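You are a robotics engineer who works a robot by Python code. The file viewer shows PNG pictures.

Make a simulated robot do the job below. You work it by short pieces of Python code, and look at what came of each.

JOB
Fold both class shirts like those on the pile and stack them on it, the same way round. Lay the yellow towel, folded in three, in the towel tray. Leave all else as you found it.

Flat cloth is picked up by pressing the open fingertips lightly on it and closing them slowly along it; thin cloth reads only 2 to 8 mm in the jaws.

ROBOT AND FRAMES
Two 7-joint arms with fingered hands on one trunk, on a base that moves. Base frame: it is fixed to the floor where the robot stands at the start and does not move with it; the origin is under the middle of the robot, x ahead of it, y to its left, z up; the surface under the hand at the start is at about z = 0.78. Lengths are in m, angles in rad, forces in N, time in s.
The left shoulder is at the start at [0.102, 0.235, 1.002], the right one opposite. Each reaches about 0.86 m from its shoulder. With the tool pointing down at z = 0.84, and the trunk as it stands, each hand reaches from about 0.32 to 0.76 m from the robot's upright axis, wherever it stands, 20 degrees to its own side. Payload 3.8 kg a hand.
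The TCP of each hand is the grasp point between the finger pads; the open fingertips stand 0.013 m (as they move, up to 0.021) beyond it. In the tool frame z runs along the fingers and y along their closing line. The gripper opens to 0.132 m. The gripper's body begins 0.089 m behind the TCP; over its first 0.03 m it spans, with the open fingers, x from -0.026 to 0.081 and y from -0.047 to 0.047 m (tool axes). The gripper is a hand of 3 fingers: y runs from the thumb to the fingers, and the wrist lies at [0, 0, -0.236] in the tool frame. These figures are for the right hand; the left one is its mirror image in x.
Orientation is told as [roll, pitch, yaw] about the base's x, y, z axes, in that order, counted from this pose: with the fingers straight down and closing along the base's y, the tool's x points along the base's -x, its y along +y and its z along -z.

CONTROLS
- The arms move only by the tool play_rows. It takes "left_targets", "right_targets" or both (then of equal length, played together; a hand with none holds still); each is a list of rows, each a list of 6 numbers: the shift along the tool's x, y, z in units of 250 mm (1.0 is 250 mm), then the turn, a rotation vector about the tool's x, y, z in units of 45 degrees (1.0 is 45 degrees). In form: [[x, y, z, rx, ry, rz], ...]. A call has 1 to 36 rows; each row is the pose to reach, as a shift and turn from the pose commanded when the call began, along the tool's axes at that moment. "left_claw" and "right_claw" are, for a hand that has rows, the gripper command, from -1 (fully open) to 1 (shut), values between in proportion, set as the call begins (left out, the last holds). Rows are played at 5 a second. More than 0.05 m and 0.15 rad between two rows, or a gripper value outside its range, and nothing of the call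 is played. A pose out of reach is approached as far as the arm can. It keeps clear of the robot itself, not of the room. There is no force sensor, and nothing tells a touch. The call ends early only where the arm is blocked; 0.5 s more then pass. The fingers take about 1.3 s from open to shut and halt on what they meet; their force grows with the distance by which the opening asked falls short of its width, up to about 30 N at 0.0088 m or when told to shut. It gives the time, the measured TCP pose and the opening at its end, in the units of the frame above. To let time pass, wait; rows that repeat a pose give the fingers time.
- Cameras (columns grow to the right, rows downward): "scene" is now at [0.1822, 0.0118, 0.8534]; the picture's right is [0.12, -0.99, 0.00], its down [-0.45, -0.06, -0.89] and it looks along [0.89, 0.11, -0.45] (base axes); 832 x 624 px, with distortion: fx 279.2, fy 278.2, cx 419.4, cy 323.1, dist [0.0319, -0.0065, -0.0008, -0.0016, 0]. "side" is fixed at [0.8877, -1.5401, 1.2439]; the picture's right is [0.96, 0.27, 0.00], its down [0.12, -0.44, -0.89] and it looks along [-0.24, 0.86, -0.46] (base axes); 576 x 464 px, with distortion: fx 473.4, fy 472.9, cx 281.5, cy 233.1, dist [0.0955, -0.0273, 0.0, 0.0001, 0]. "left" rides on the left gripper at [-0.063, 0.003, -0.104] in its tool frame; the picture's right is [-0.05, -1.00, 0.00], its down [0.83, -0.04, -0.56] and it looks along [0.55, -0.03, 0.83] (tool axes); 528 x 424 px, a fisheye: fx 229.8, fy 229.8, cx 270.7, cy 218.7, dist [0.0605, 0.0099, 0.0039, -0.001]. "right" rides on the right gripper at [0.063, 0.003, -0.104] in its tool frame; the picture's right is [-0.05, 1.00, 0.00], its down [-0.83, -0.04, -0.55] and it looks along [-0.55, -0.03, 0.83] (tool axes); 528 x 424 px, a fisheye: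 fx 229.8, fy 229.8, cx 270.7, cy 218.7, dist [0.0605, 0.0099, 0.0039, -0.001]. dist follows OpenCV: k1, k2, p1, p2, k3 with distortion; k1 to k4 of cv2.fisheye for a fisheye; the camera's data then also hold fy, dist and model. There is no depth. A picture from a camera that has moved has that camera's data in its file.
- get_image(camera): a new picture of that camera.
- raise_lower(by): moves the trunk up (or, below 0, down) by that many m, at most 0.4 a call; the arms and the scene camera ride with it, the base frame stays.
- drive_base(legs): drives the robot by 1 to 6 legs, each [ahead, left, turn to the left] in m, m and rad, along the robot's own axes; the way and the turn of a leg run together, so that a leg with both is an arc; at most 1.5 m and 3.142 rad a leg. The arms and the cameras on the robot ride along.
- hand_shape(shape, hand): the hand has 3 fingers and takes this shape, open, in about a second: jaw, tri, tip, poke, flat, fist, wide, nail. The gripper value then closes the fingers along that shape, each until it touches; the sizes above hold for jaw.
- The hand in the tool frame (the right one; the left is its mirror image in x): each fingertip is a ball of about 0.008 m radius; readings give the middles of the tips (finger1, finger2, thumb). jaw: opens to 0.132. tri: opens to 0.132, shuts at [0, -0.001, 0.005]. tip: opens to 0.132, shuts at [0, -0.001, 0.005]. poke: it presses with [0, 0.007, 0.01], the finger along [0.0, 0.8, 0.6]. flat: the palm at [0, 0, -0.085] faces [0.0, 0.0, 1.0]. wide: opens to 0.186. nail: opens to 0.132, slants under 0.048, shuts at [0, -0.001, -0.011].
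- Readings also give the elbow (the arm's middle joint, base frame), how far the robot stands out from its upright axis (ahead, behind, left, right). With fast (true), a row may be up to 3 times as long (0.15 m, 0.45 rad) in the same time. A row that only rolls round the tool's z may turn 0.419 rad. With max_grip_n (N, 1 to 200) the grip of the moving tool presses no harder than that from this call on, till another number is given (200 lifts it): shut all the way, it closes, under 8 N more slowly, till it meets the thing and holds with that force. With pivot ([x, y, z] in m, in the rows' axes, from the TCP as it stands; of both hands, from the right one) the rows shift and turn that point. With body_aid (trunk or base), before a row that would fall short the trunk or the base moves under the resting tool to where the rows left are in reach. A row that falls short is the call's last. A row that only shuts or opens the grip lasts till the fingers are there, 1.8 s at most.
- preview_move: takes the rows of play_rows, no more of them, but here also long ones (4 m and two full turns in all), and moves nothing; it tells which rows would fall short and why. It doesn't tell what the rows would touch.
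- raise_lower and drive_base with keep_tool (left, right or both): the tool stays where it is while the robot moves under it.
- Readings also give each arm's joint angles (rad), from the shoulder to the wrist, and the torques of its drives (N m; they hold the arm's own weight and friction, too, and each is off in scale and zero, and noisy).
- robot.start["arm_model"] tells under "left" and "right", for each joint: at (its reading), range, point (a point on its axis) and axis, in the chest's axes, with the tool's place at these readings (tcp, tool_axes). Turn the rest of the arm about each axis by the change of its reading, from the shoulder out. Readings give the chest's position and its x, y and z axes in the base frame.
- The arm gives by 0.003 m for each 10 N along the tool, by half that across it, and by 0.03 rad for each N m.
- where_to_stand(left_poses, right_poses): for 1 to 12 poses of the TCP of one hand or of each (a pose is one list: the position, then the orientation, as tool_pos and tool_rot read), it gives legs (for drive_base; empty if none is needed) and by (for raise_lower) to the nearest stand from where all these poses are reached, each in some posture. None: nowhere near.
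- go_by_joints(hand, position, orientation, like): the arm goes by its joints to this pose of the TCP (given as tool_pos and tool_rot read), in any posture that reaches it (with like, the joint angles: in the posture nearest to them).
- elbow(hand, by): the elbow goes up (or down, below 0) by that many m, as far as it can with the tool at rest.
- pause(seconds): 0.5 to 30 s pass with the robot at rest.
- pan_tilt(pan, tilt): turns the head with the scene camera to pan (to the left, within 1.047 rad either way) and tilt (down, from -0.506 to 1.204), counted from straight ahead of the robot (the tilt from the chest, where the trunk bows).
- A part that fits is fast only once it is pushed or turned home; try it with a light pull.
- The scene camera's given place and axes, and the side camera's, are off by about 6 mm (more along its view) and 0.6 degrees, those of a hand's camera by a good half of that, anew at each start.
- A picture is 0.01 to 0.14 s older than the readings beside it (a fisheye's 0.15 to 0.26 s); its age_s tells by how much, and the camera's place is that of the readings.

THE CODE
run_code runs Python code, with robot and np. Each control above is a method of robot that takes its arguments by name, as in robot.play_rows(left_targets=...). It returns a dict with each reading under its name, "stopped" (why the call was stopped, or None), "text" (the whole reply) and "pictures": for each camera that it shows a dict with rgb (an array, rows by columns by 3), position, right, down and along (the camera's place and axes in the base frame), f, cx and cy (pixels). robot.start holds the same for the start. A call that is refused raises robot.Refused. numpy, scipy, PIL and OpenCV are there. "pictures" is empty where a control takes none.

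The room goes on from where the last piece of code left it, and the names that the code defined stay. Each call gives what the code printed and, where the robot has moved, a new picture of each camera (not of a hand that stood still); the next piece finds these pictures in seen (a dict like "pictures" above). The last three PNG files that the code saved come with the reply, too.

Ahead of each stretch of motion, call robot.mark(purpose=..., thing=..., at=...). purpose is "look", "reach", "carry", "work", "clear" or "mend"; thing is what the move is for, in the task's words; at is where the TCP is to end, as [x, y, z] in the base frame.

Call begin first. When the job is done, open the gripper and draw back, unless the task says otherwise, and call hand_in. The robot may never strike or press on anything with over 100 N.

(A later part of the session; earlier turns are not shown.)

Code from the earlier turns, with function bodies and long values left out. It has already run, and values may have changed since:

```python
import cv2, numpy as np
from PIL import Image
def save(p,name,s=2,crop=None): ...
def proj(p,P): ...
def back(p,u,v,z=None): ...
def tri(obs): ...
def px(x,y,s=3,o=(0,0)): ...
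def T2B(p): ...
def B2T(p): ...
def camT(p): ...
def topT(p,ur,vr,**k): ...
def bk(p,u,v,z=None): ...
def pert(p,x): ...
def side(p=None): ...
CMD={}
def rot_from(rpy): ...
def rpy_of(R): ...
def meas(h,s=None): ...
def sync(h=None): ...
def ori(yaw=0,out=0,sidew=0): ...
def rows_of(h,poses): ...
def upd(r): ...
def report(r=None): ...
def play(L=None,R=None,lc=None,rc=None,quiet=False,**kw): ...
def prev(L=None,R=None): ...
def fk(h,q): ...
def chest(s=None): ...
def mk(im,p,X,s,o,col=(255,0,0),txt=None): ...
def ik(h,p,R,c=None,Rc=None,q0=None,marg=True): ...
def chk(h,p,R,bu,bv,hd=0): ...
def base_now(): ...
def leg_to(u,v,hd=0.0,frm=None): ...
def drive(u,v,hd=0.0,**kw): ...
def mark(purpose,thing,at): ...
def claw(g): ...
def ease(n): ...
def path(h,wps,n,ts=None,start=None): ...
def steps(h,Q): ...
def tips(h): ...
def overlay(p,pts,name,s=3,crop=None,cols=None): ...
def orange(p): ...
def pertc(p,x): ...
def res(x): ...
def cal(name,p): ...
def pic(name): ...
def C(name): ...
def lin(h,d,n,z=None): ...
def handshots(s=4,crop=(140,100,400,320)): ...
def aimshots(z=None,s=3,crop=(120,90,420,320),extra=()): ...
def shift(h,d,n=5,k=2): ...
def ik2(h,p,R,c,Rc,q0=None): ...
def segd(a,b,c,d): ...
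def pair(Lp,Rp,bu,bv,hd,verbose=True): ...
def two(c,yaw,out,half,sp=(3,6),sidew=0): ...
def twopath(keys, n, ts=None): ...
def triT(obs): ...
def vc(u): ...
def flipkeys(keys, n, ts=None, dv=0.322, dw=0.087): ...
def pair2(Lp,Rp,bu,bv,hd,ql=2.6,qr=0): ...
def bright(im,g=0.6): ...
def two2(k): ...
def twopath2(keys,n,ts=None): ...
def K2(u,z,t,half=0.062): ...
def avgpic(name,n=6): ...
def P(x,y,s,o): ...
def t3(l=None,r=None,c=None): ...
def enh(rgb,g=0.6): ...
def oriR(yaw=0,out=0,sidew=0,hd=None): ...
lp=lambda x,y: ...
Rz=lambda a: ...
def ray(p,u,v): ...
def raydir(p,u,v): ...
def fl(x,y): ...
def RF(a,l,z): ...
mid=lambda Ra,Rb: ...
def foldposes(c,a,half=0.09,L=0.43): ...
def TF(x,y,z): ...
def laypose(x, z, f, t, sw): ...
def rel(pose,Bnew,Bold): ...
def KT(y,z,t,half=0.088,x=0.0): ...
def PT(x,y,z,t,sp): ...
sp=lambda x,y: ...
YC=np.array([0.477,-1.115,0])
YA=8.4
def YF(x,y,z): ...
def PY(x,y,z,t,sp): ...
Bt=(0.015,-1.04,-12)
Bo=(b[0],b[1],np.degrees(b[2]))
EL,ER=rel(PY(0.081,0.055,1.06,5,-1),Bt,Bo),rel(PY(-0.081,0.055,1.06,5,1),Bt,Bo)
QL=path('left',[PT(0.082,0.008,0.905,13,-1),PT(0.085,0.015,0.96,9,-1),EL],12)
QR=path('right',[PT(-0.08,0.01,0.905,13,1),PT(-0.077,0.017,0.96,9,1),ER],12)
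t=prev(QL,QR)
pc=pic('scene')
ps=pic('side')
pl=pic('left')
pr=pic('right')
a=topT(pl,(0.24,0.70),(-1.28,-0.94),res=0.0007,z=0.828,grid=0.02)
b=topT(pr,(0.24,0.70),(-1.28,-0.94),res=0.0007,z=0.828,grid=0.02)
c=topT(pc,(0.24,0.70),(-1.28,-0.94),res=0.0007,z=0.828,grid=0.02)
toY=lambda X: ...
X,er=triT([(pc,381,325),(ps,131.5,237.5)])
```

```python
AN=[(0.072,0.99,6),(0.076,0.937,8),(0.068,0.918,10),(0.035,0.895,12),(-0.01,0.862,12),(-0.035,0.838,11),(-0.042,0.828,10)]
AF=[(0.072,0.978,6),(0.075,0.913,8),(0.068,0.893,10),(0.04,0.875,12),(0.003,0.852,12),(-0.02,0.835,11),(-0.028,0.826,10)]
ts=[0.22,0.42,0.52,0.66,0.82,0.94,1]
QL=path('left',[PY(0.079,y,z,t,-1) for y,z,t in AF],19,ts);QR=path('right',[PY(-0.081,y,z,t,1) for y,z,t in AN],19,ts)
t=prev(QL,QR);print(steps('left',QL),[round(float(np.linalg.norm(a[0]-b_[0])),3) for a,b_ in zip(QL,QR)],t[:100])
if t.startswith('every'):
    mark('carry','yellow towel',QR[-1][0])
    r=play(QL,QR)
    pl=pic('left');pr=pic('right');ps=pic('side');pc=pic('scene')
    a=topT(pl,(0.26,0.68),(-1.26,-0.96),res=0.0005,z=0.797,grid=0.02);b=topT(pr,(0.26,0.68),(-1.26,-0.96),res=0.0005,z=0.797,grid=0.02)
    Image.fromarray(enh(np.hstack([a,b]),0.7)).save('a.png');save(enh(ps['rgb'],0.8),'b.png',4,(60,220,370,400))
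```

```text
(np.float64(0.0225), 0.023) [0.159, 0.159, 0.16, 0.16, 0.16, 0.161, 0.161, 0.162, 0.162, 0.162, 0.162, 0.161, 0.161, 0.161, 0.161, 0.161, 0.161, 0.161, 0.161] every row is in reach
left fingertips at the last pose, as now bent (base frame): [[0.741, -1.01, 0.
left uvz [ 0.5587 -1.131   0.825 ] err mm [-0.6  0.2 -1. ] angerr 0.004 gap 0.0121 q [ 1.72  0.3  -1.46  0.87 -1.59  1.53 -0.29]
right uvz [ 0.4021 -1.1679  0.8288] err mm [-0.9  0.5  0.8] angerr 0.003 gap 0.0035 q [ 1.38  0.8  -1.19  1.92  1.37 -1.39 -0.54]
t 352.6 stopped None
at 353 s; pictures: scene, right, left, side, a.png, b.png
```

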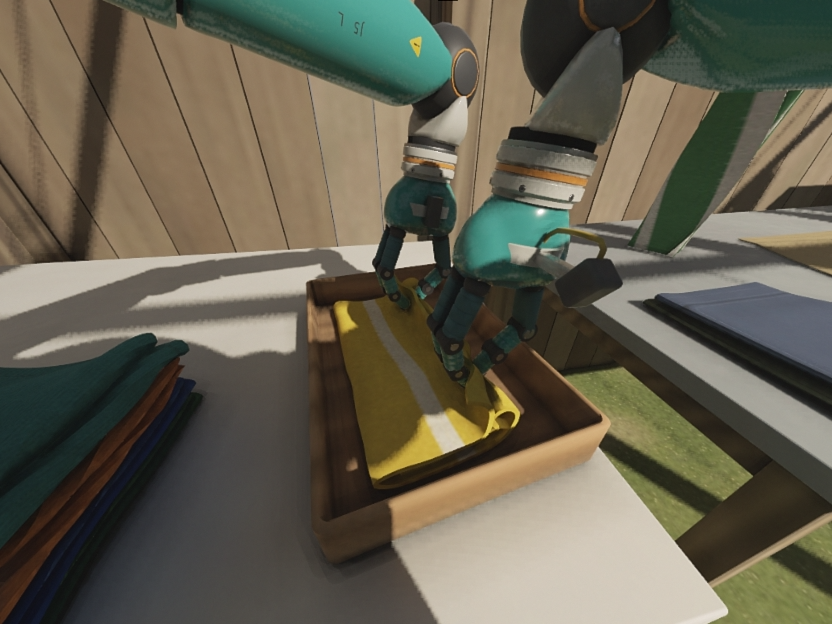

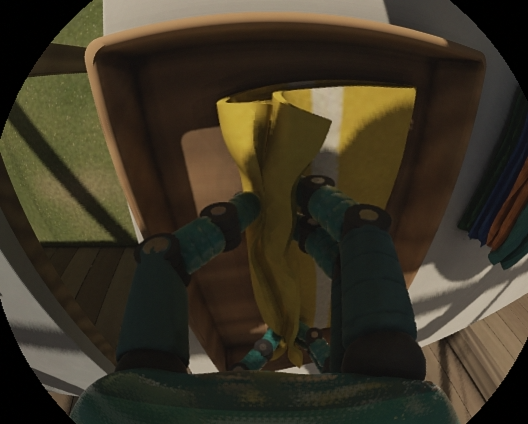

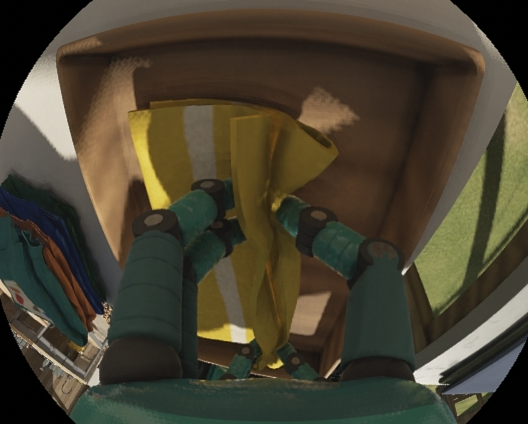

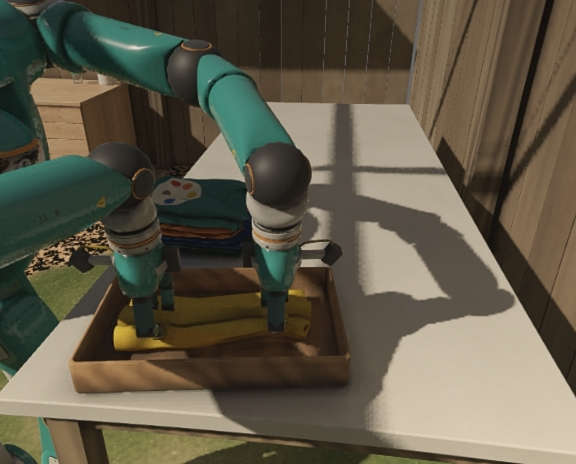

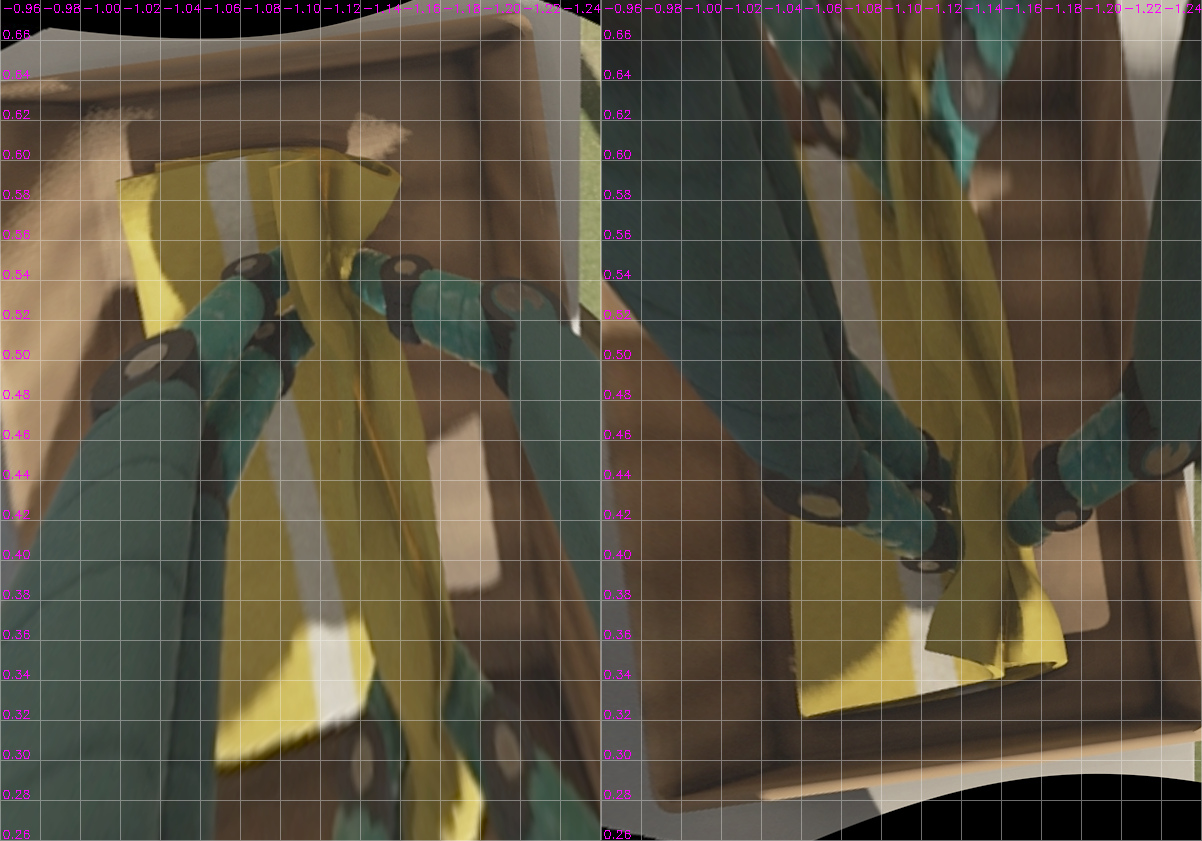

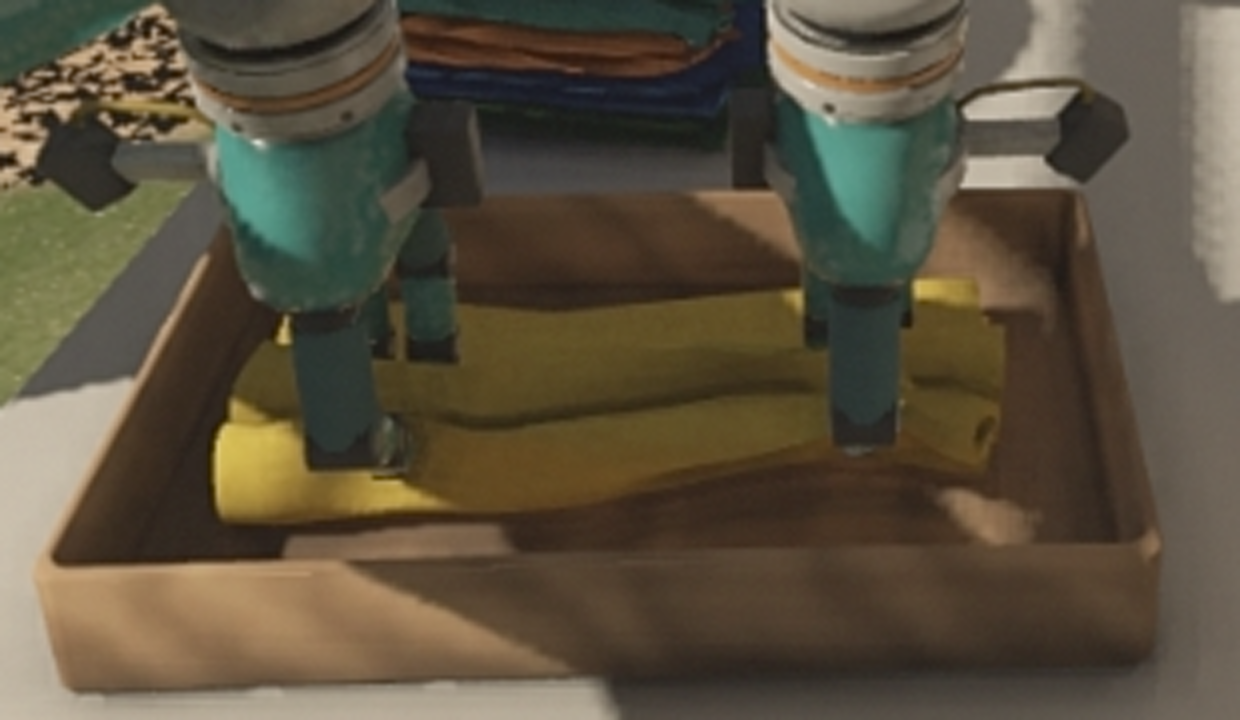

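```python
ts=[0.22,0.55,1]
QL=path('left',[PY(0.079,-0.031,0.829,10,-1),PY(0.079,-0.046,0.852,10,-1),PY(0.085,-0.04,0.93,6,-1)],10,ts)
QR=path('right',[PY(-0.081,-0.043,0.832,10,1),PY(-0.081,-0.052,0.855,10,1),PY(-0.085,-0.04,0.93,6,1)],10,ts)
t=prev(QL,QR);print(t[:100])
if t.startswith('every'):
    mark('clear','yellow towel',QR[-1][0])
    r=play(QL,QR,claw(0.042),claw(0.034))
    pl=pic('left');pr=pic('right');ps=pic('side');pc=pic('scene')
    a=topT(pl,(0.26,0.68),(-1.26,-0.96),res=0.0005,z=0.799,grid=0.02);b=topT(pr,(0.26,0.68),(-1.26,-0.96),res=0.0005,z=0.799,grid=0.02)
    Image.fromarray(enh(np.hstack([a,b]),0.7)).save('a.png');save(enh(ps['rgb'],0.8),'b.png',4,(60,240,370,400));save(enh(pc['rgb'],0.8),'c.png',3.5,(290,250,620,570))
```

```text
every row is in reach
left fingertips at the last pose, as now bent (base frame): [[0.75, -1.02, 0.9
left uvz [ 0.5671 -1.1418  0.9301] err mm [0.2 0.3 0.1] angerr 0.003 gap 0.0433 q [ 1.86  0.39 -1.37  0.96 -1.51  1.63 -0.28]
right uvz [ 0.3998 -1.1652  0.9299] err mm [ 1.   1.8 -0.1] angerr 0.003 gap 0.0341 q [ 1.56  0.83 -1.1   1.99  1.54 -1.58 -0.43]
t 355.7 stopped None
at 356 s; pictures: scene, right, left, side, a.png, b.png, c.png
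```

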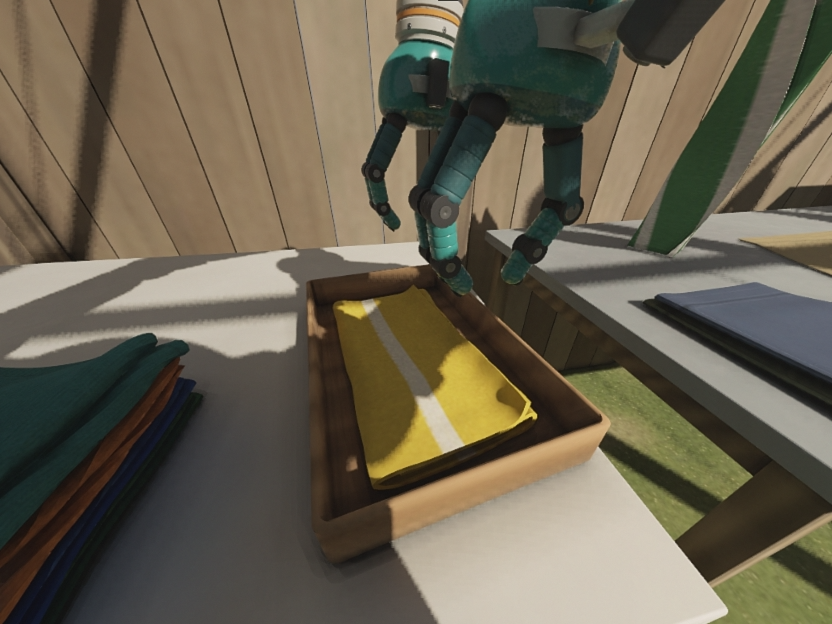

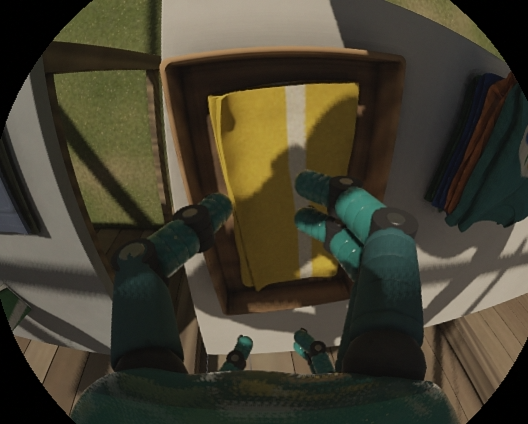

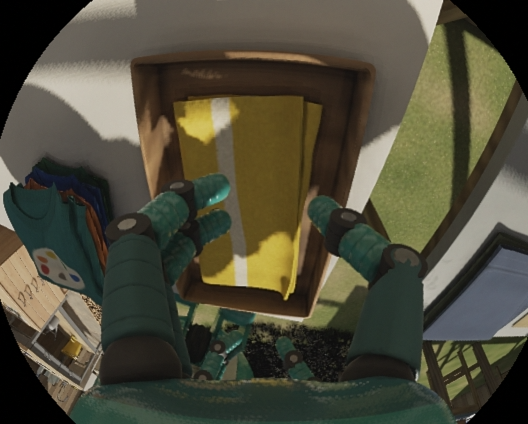

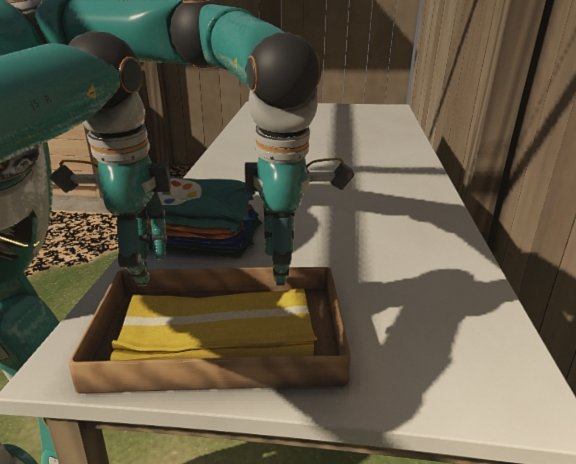

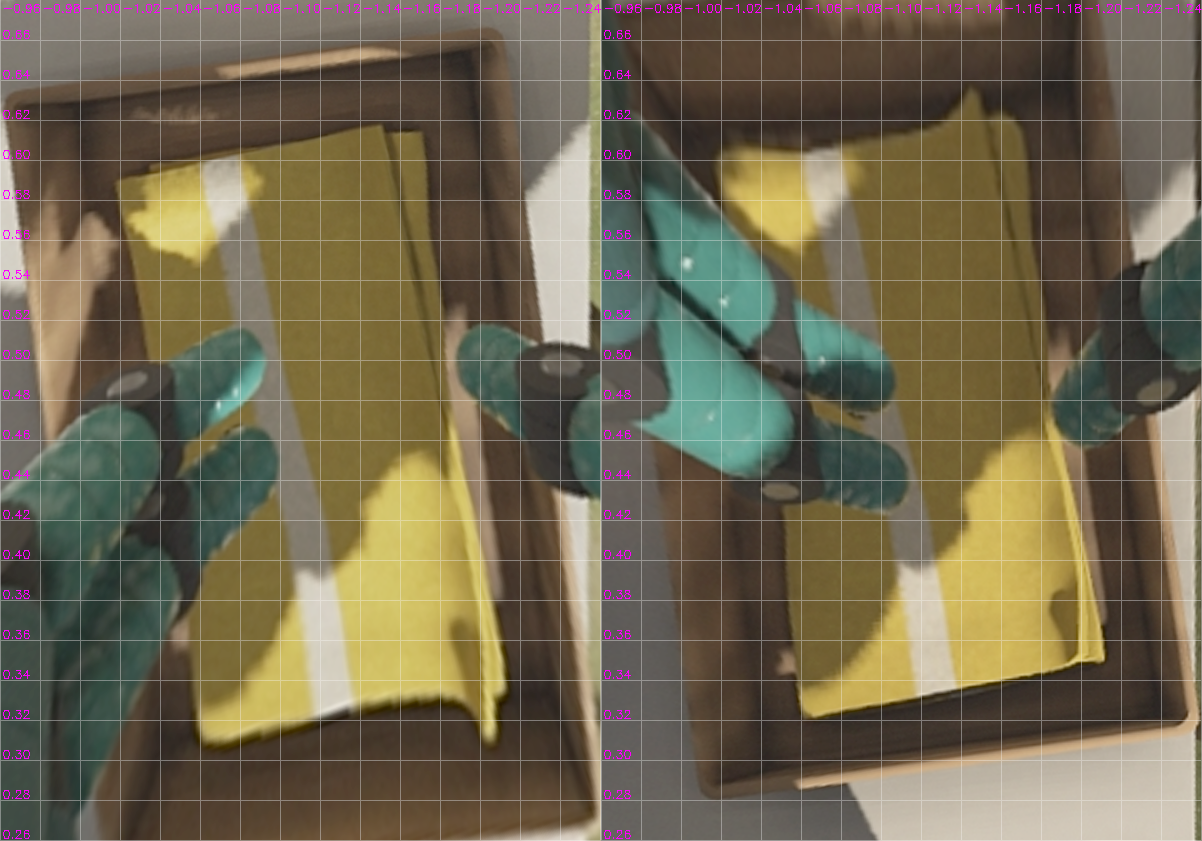

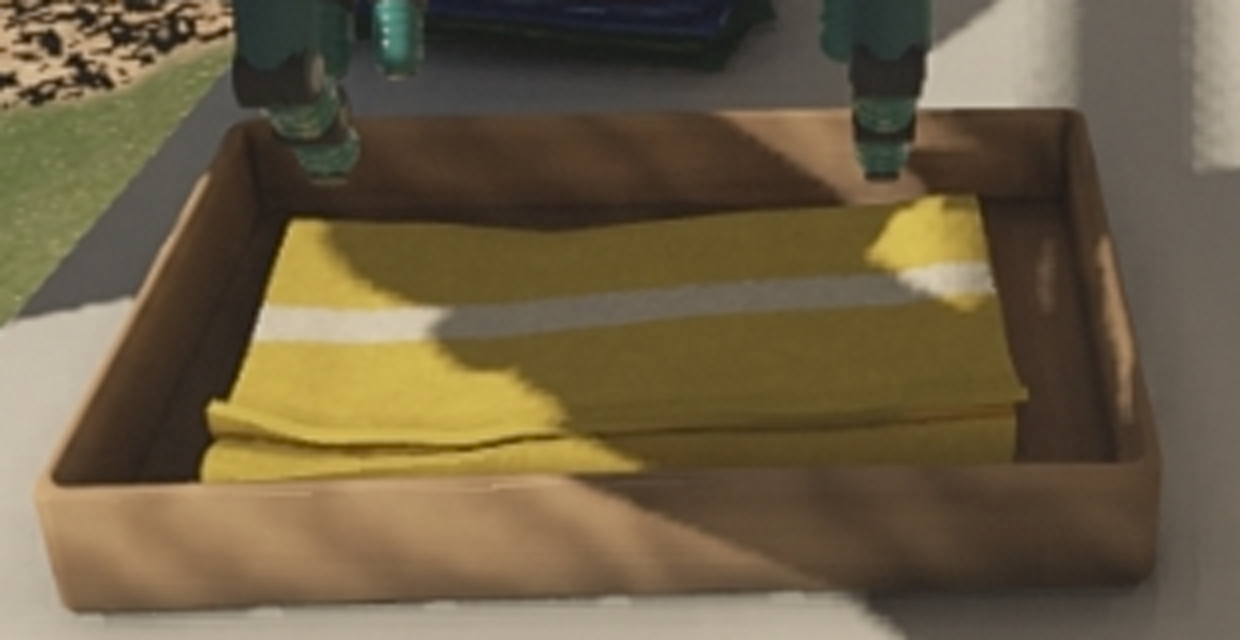

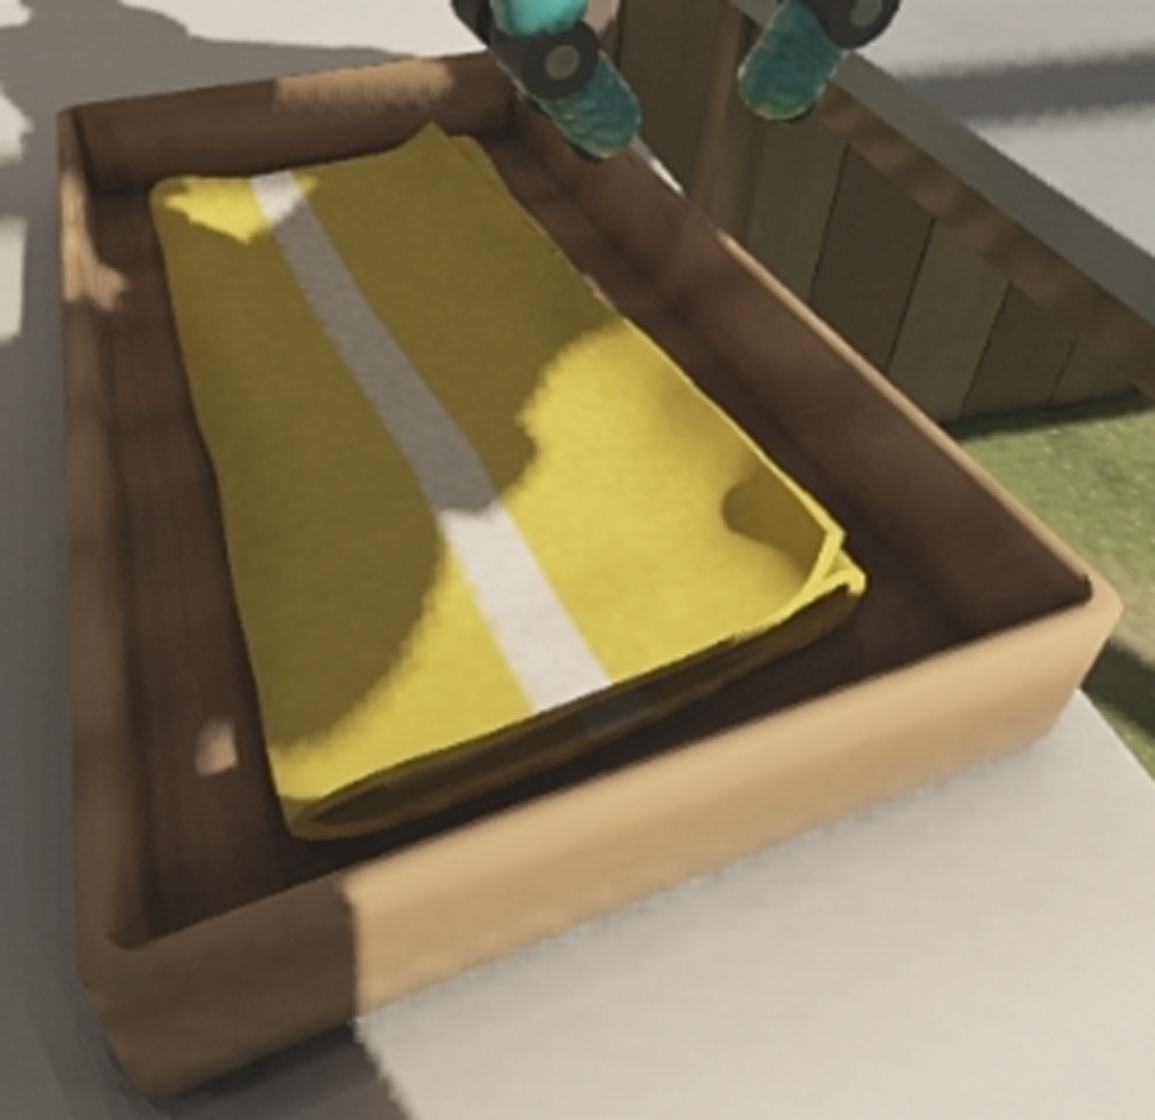

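```python
b=base_now();bu,bv,hdd=b[0],b[1],np.degrees(b[2])
FL=(RF(0.42,0.20,1.05),oriR(45,12,0));FR=(RF(0.39,-0.17,1.05),oriR(30,12,0))
QL=path('left',[(CMD['left'][0]+[-0.015,0.04,0.06],oriR(26,4,4)),FL],11,[0.3,1]);QR=path('right',[(CMD['right'][0]+[-0.003,-0.025,0.06],oriR(23,4,4)),FR],11,[0.45,1])
t=prev(QL,QR);print(steps('left',QL),steps('right',QR),t[:200])
if t.startswith('every'):
    mark('clear','yellow towel',FR[0])
    r=play(QL,QR,-1,-1)
    pl=pic('left');pr=pic('right');ps=pic('side');pc=pic('scene')
    a=topT(pl,(0.2,0.55),(-0.98,-0.65),res=0.0005,z=0.865,grid=0.05)
    Image.fromarray(enh(a,0.65)).save('a.png');save(enh(ps['rgb'],0.8),'b.png',4,(60,150,370,400))
```

```text
(np.float64(0.0345), 0.064) (np.float64(0.0227), 0.044) every row is in reach
left fingertips at the last pose, as now bent (base frame): [[0.598, -0.807, 1.042], [0.581, -0.824, 1.038], [0.629, -0.858, 1.05]]
right fingertips at the last pose, as now bent
left uvz [ 0.4657 -0.9233  1.0502] err mm [-0.5 -0.2  0.2] angerr 0.006 gap 0.1313 q [ 1.84  1.36 -1.18  2.18 -1.42  1.56  0.47]
right uvz [ 0.3654 -1.2792  1.052 ] err mm [0.1 1.2 2. ] angerr 0.006 gap 0.132 q [ 1.68  1.22 -0.9   2.26  1.7  -1.74 -0.65]
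t 358.3 stopped None
at 358 s; pictures: scene, right, left, side, a.png, b.png
```

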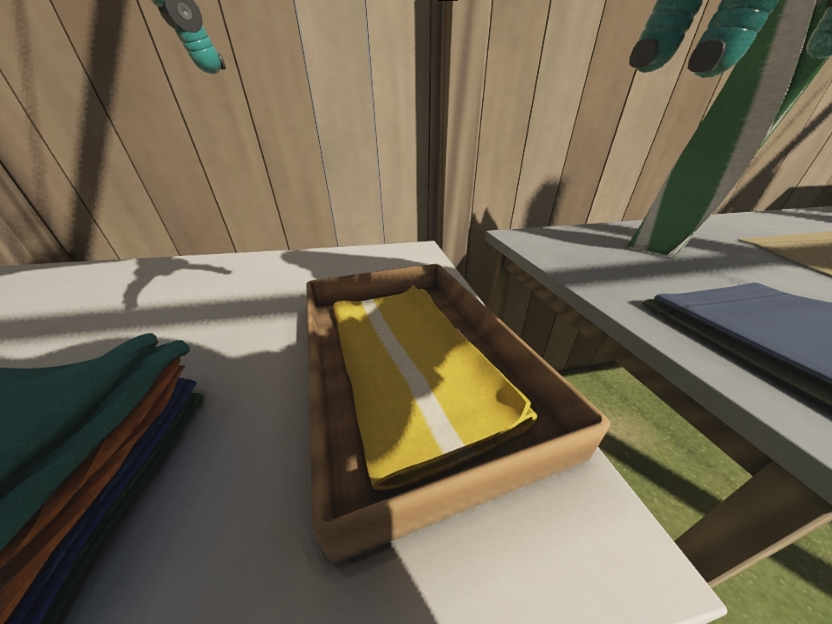

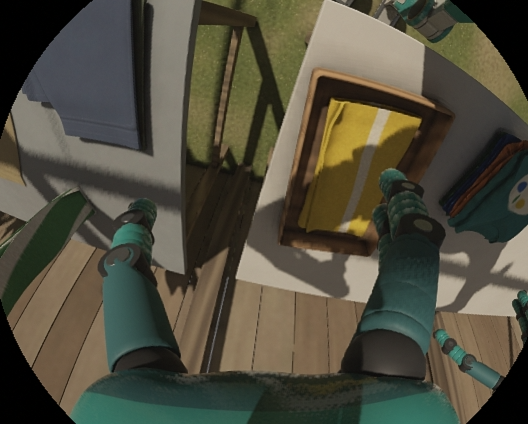

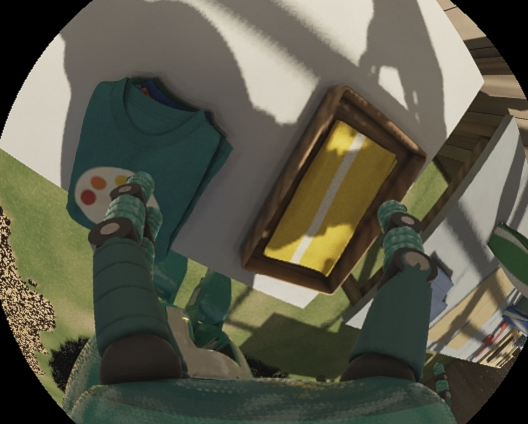

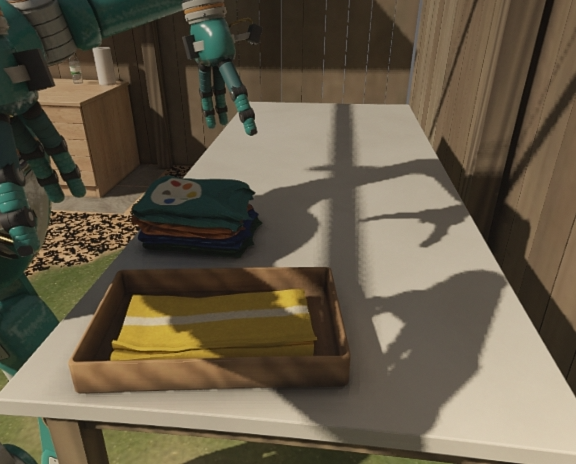

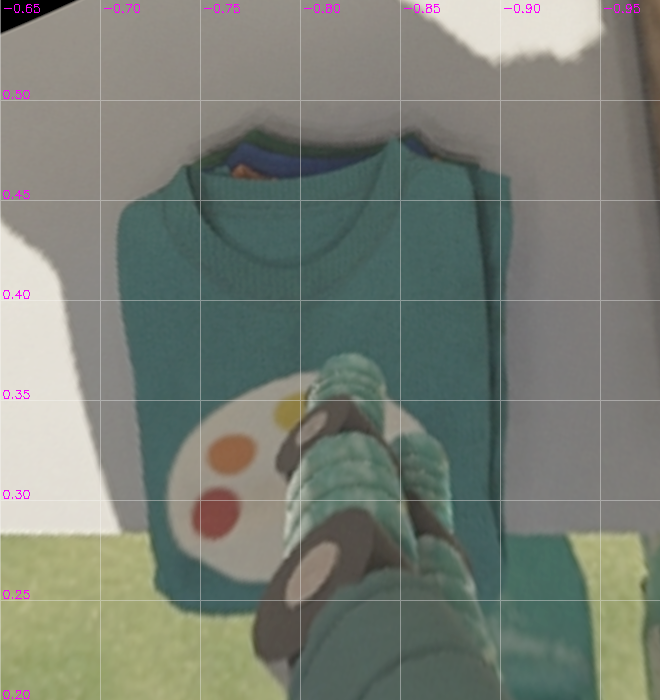

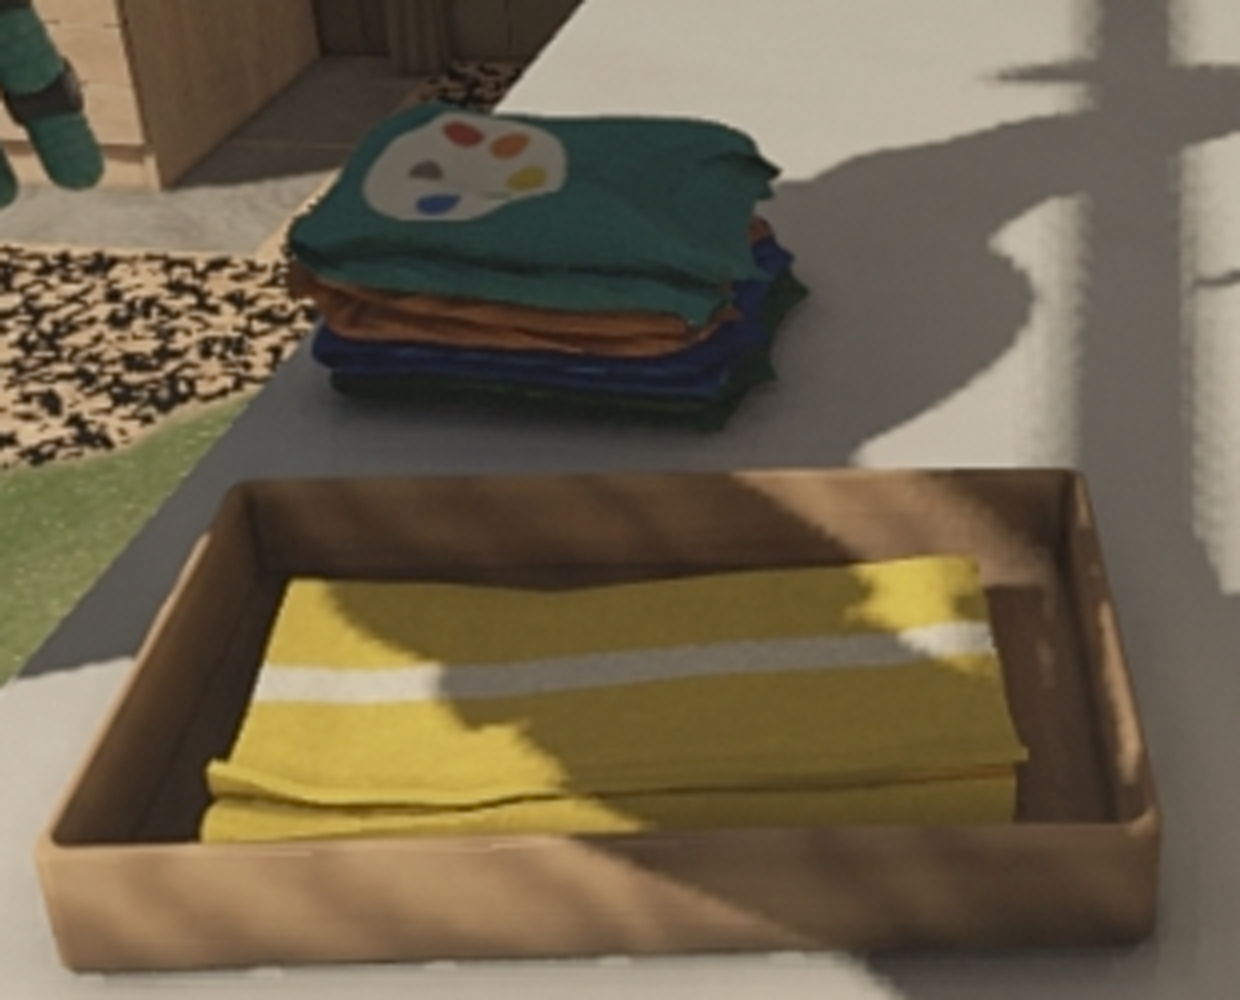

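Request:
hand_in()

```text
Handed in.
```

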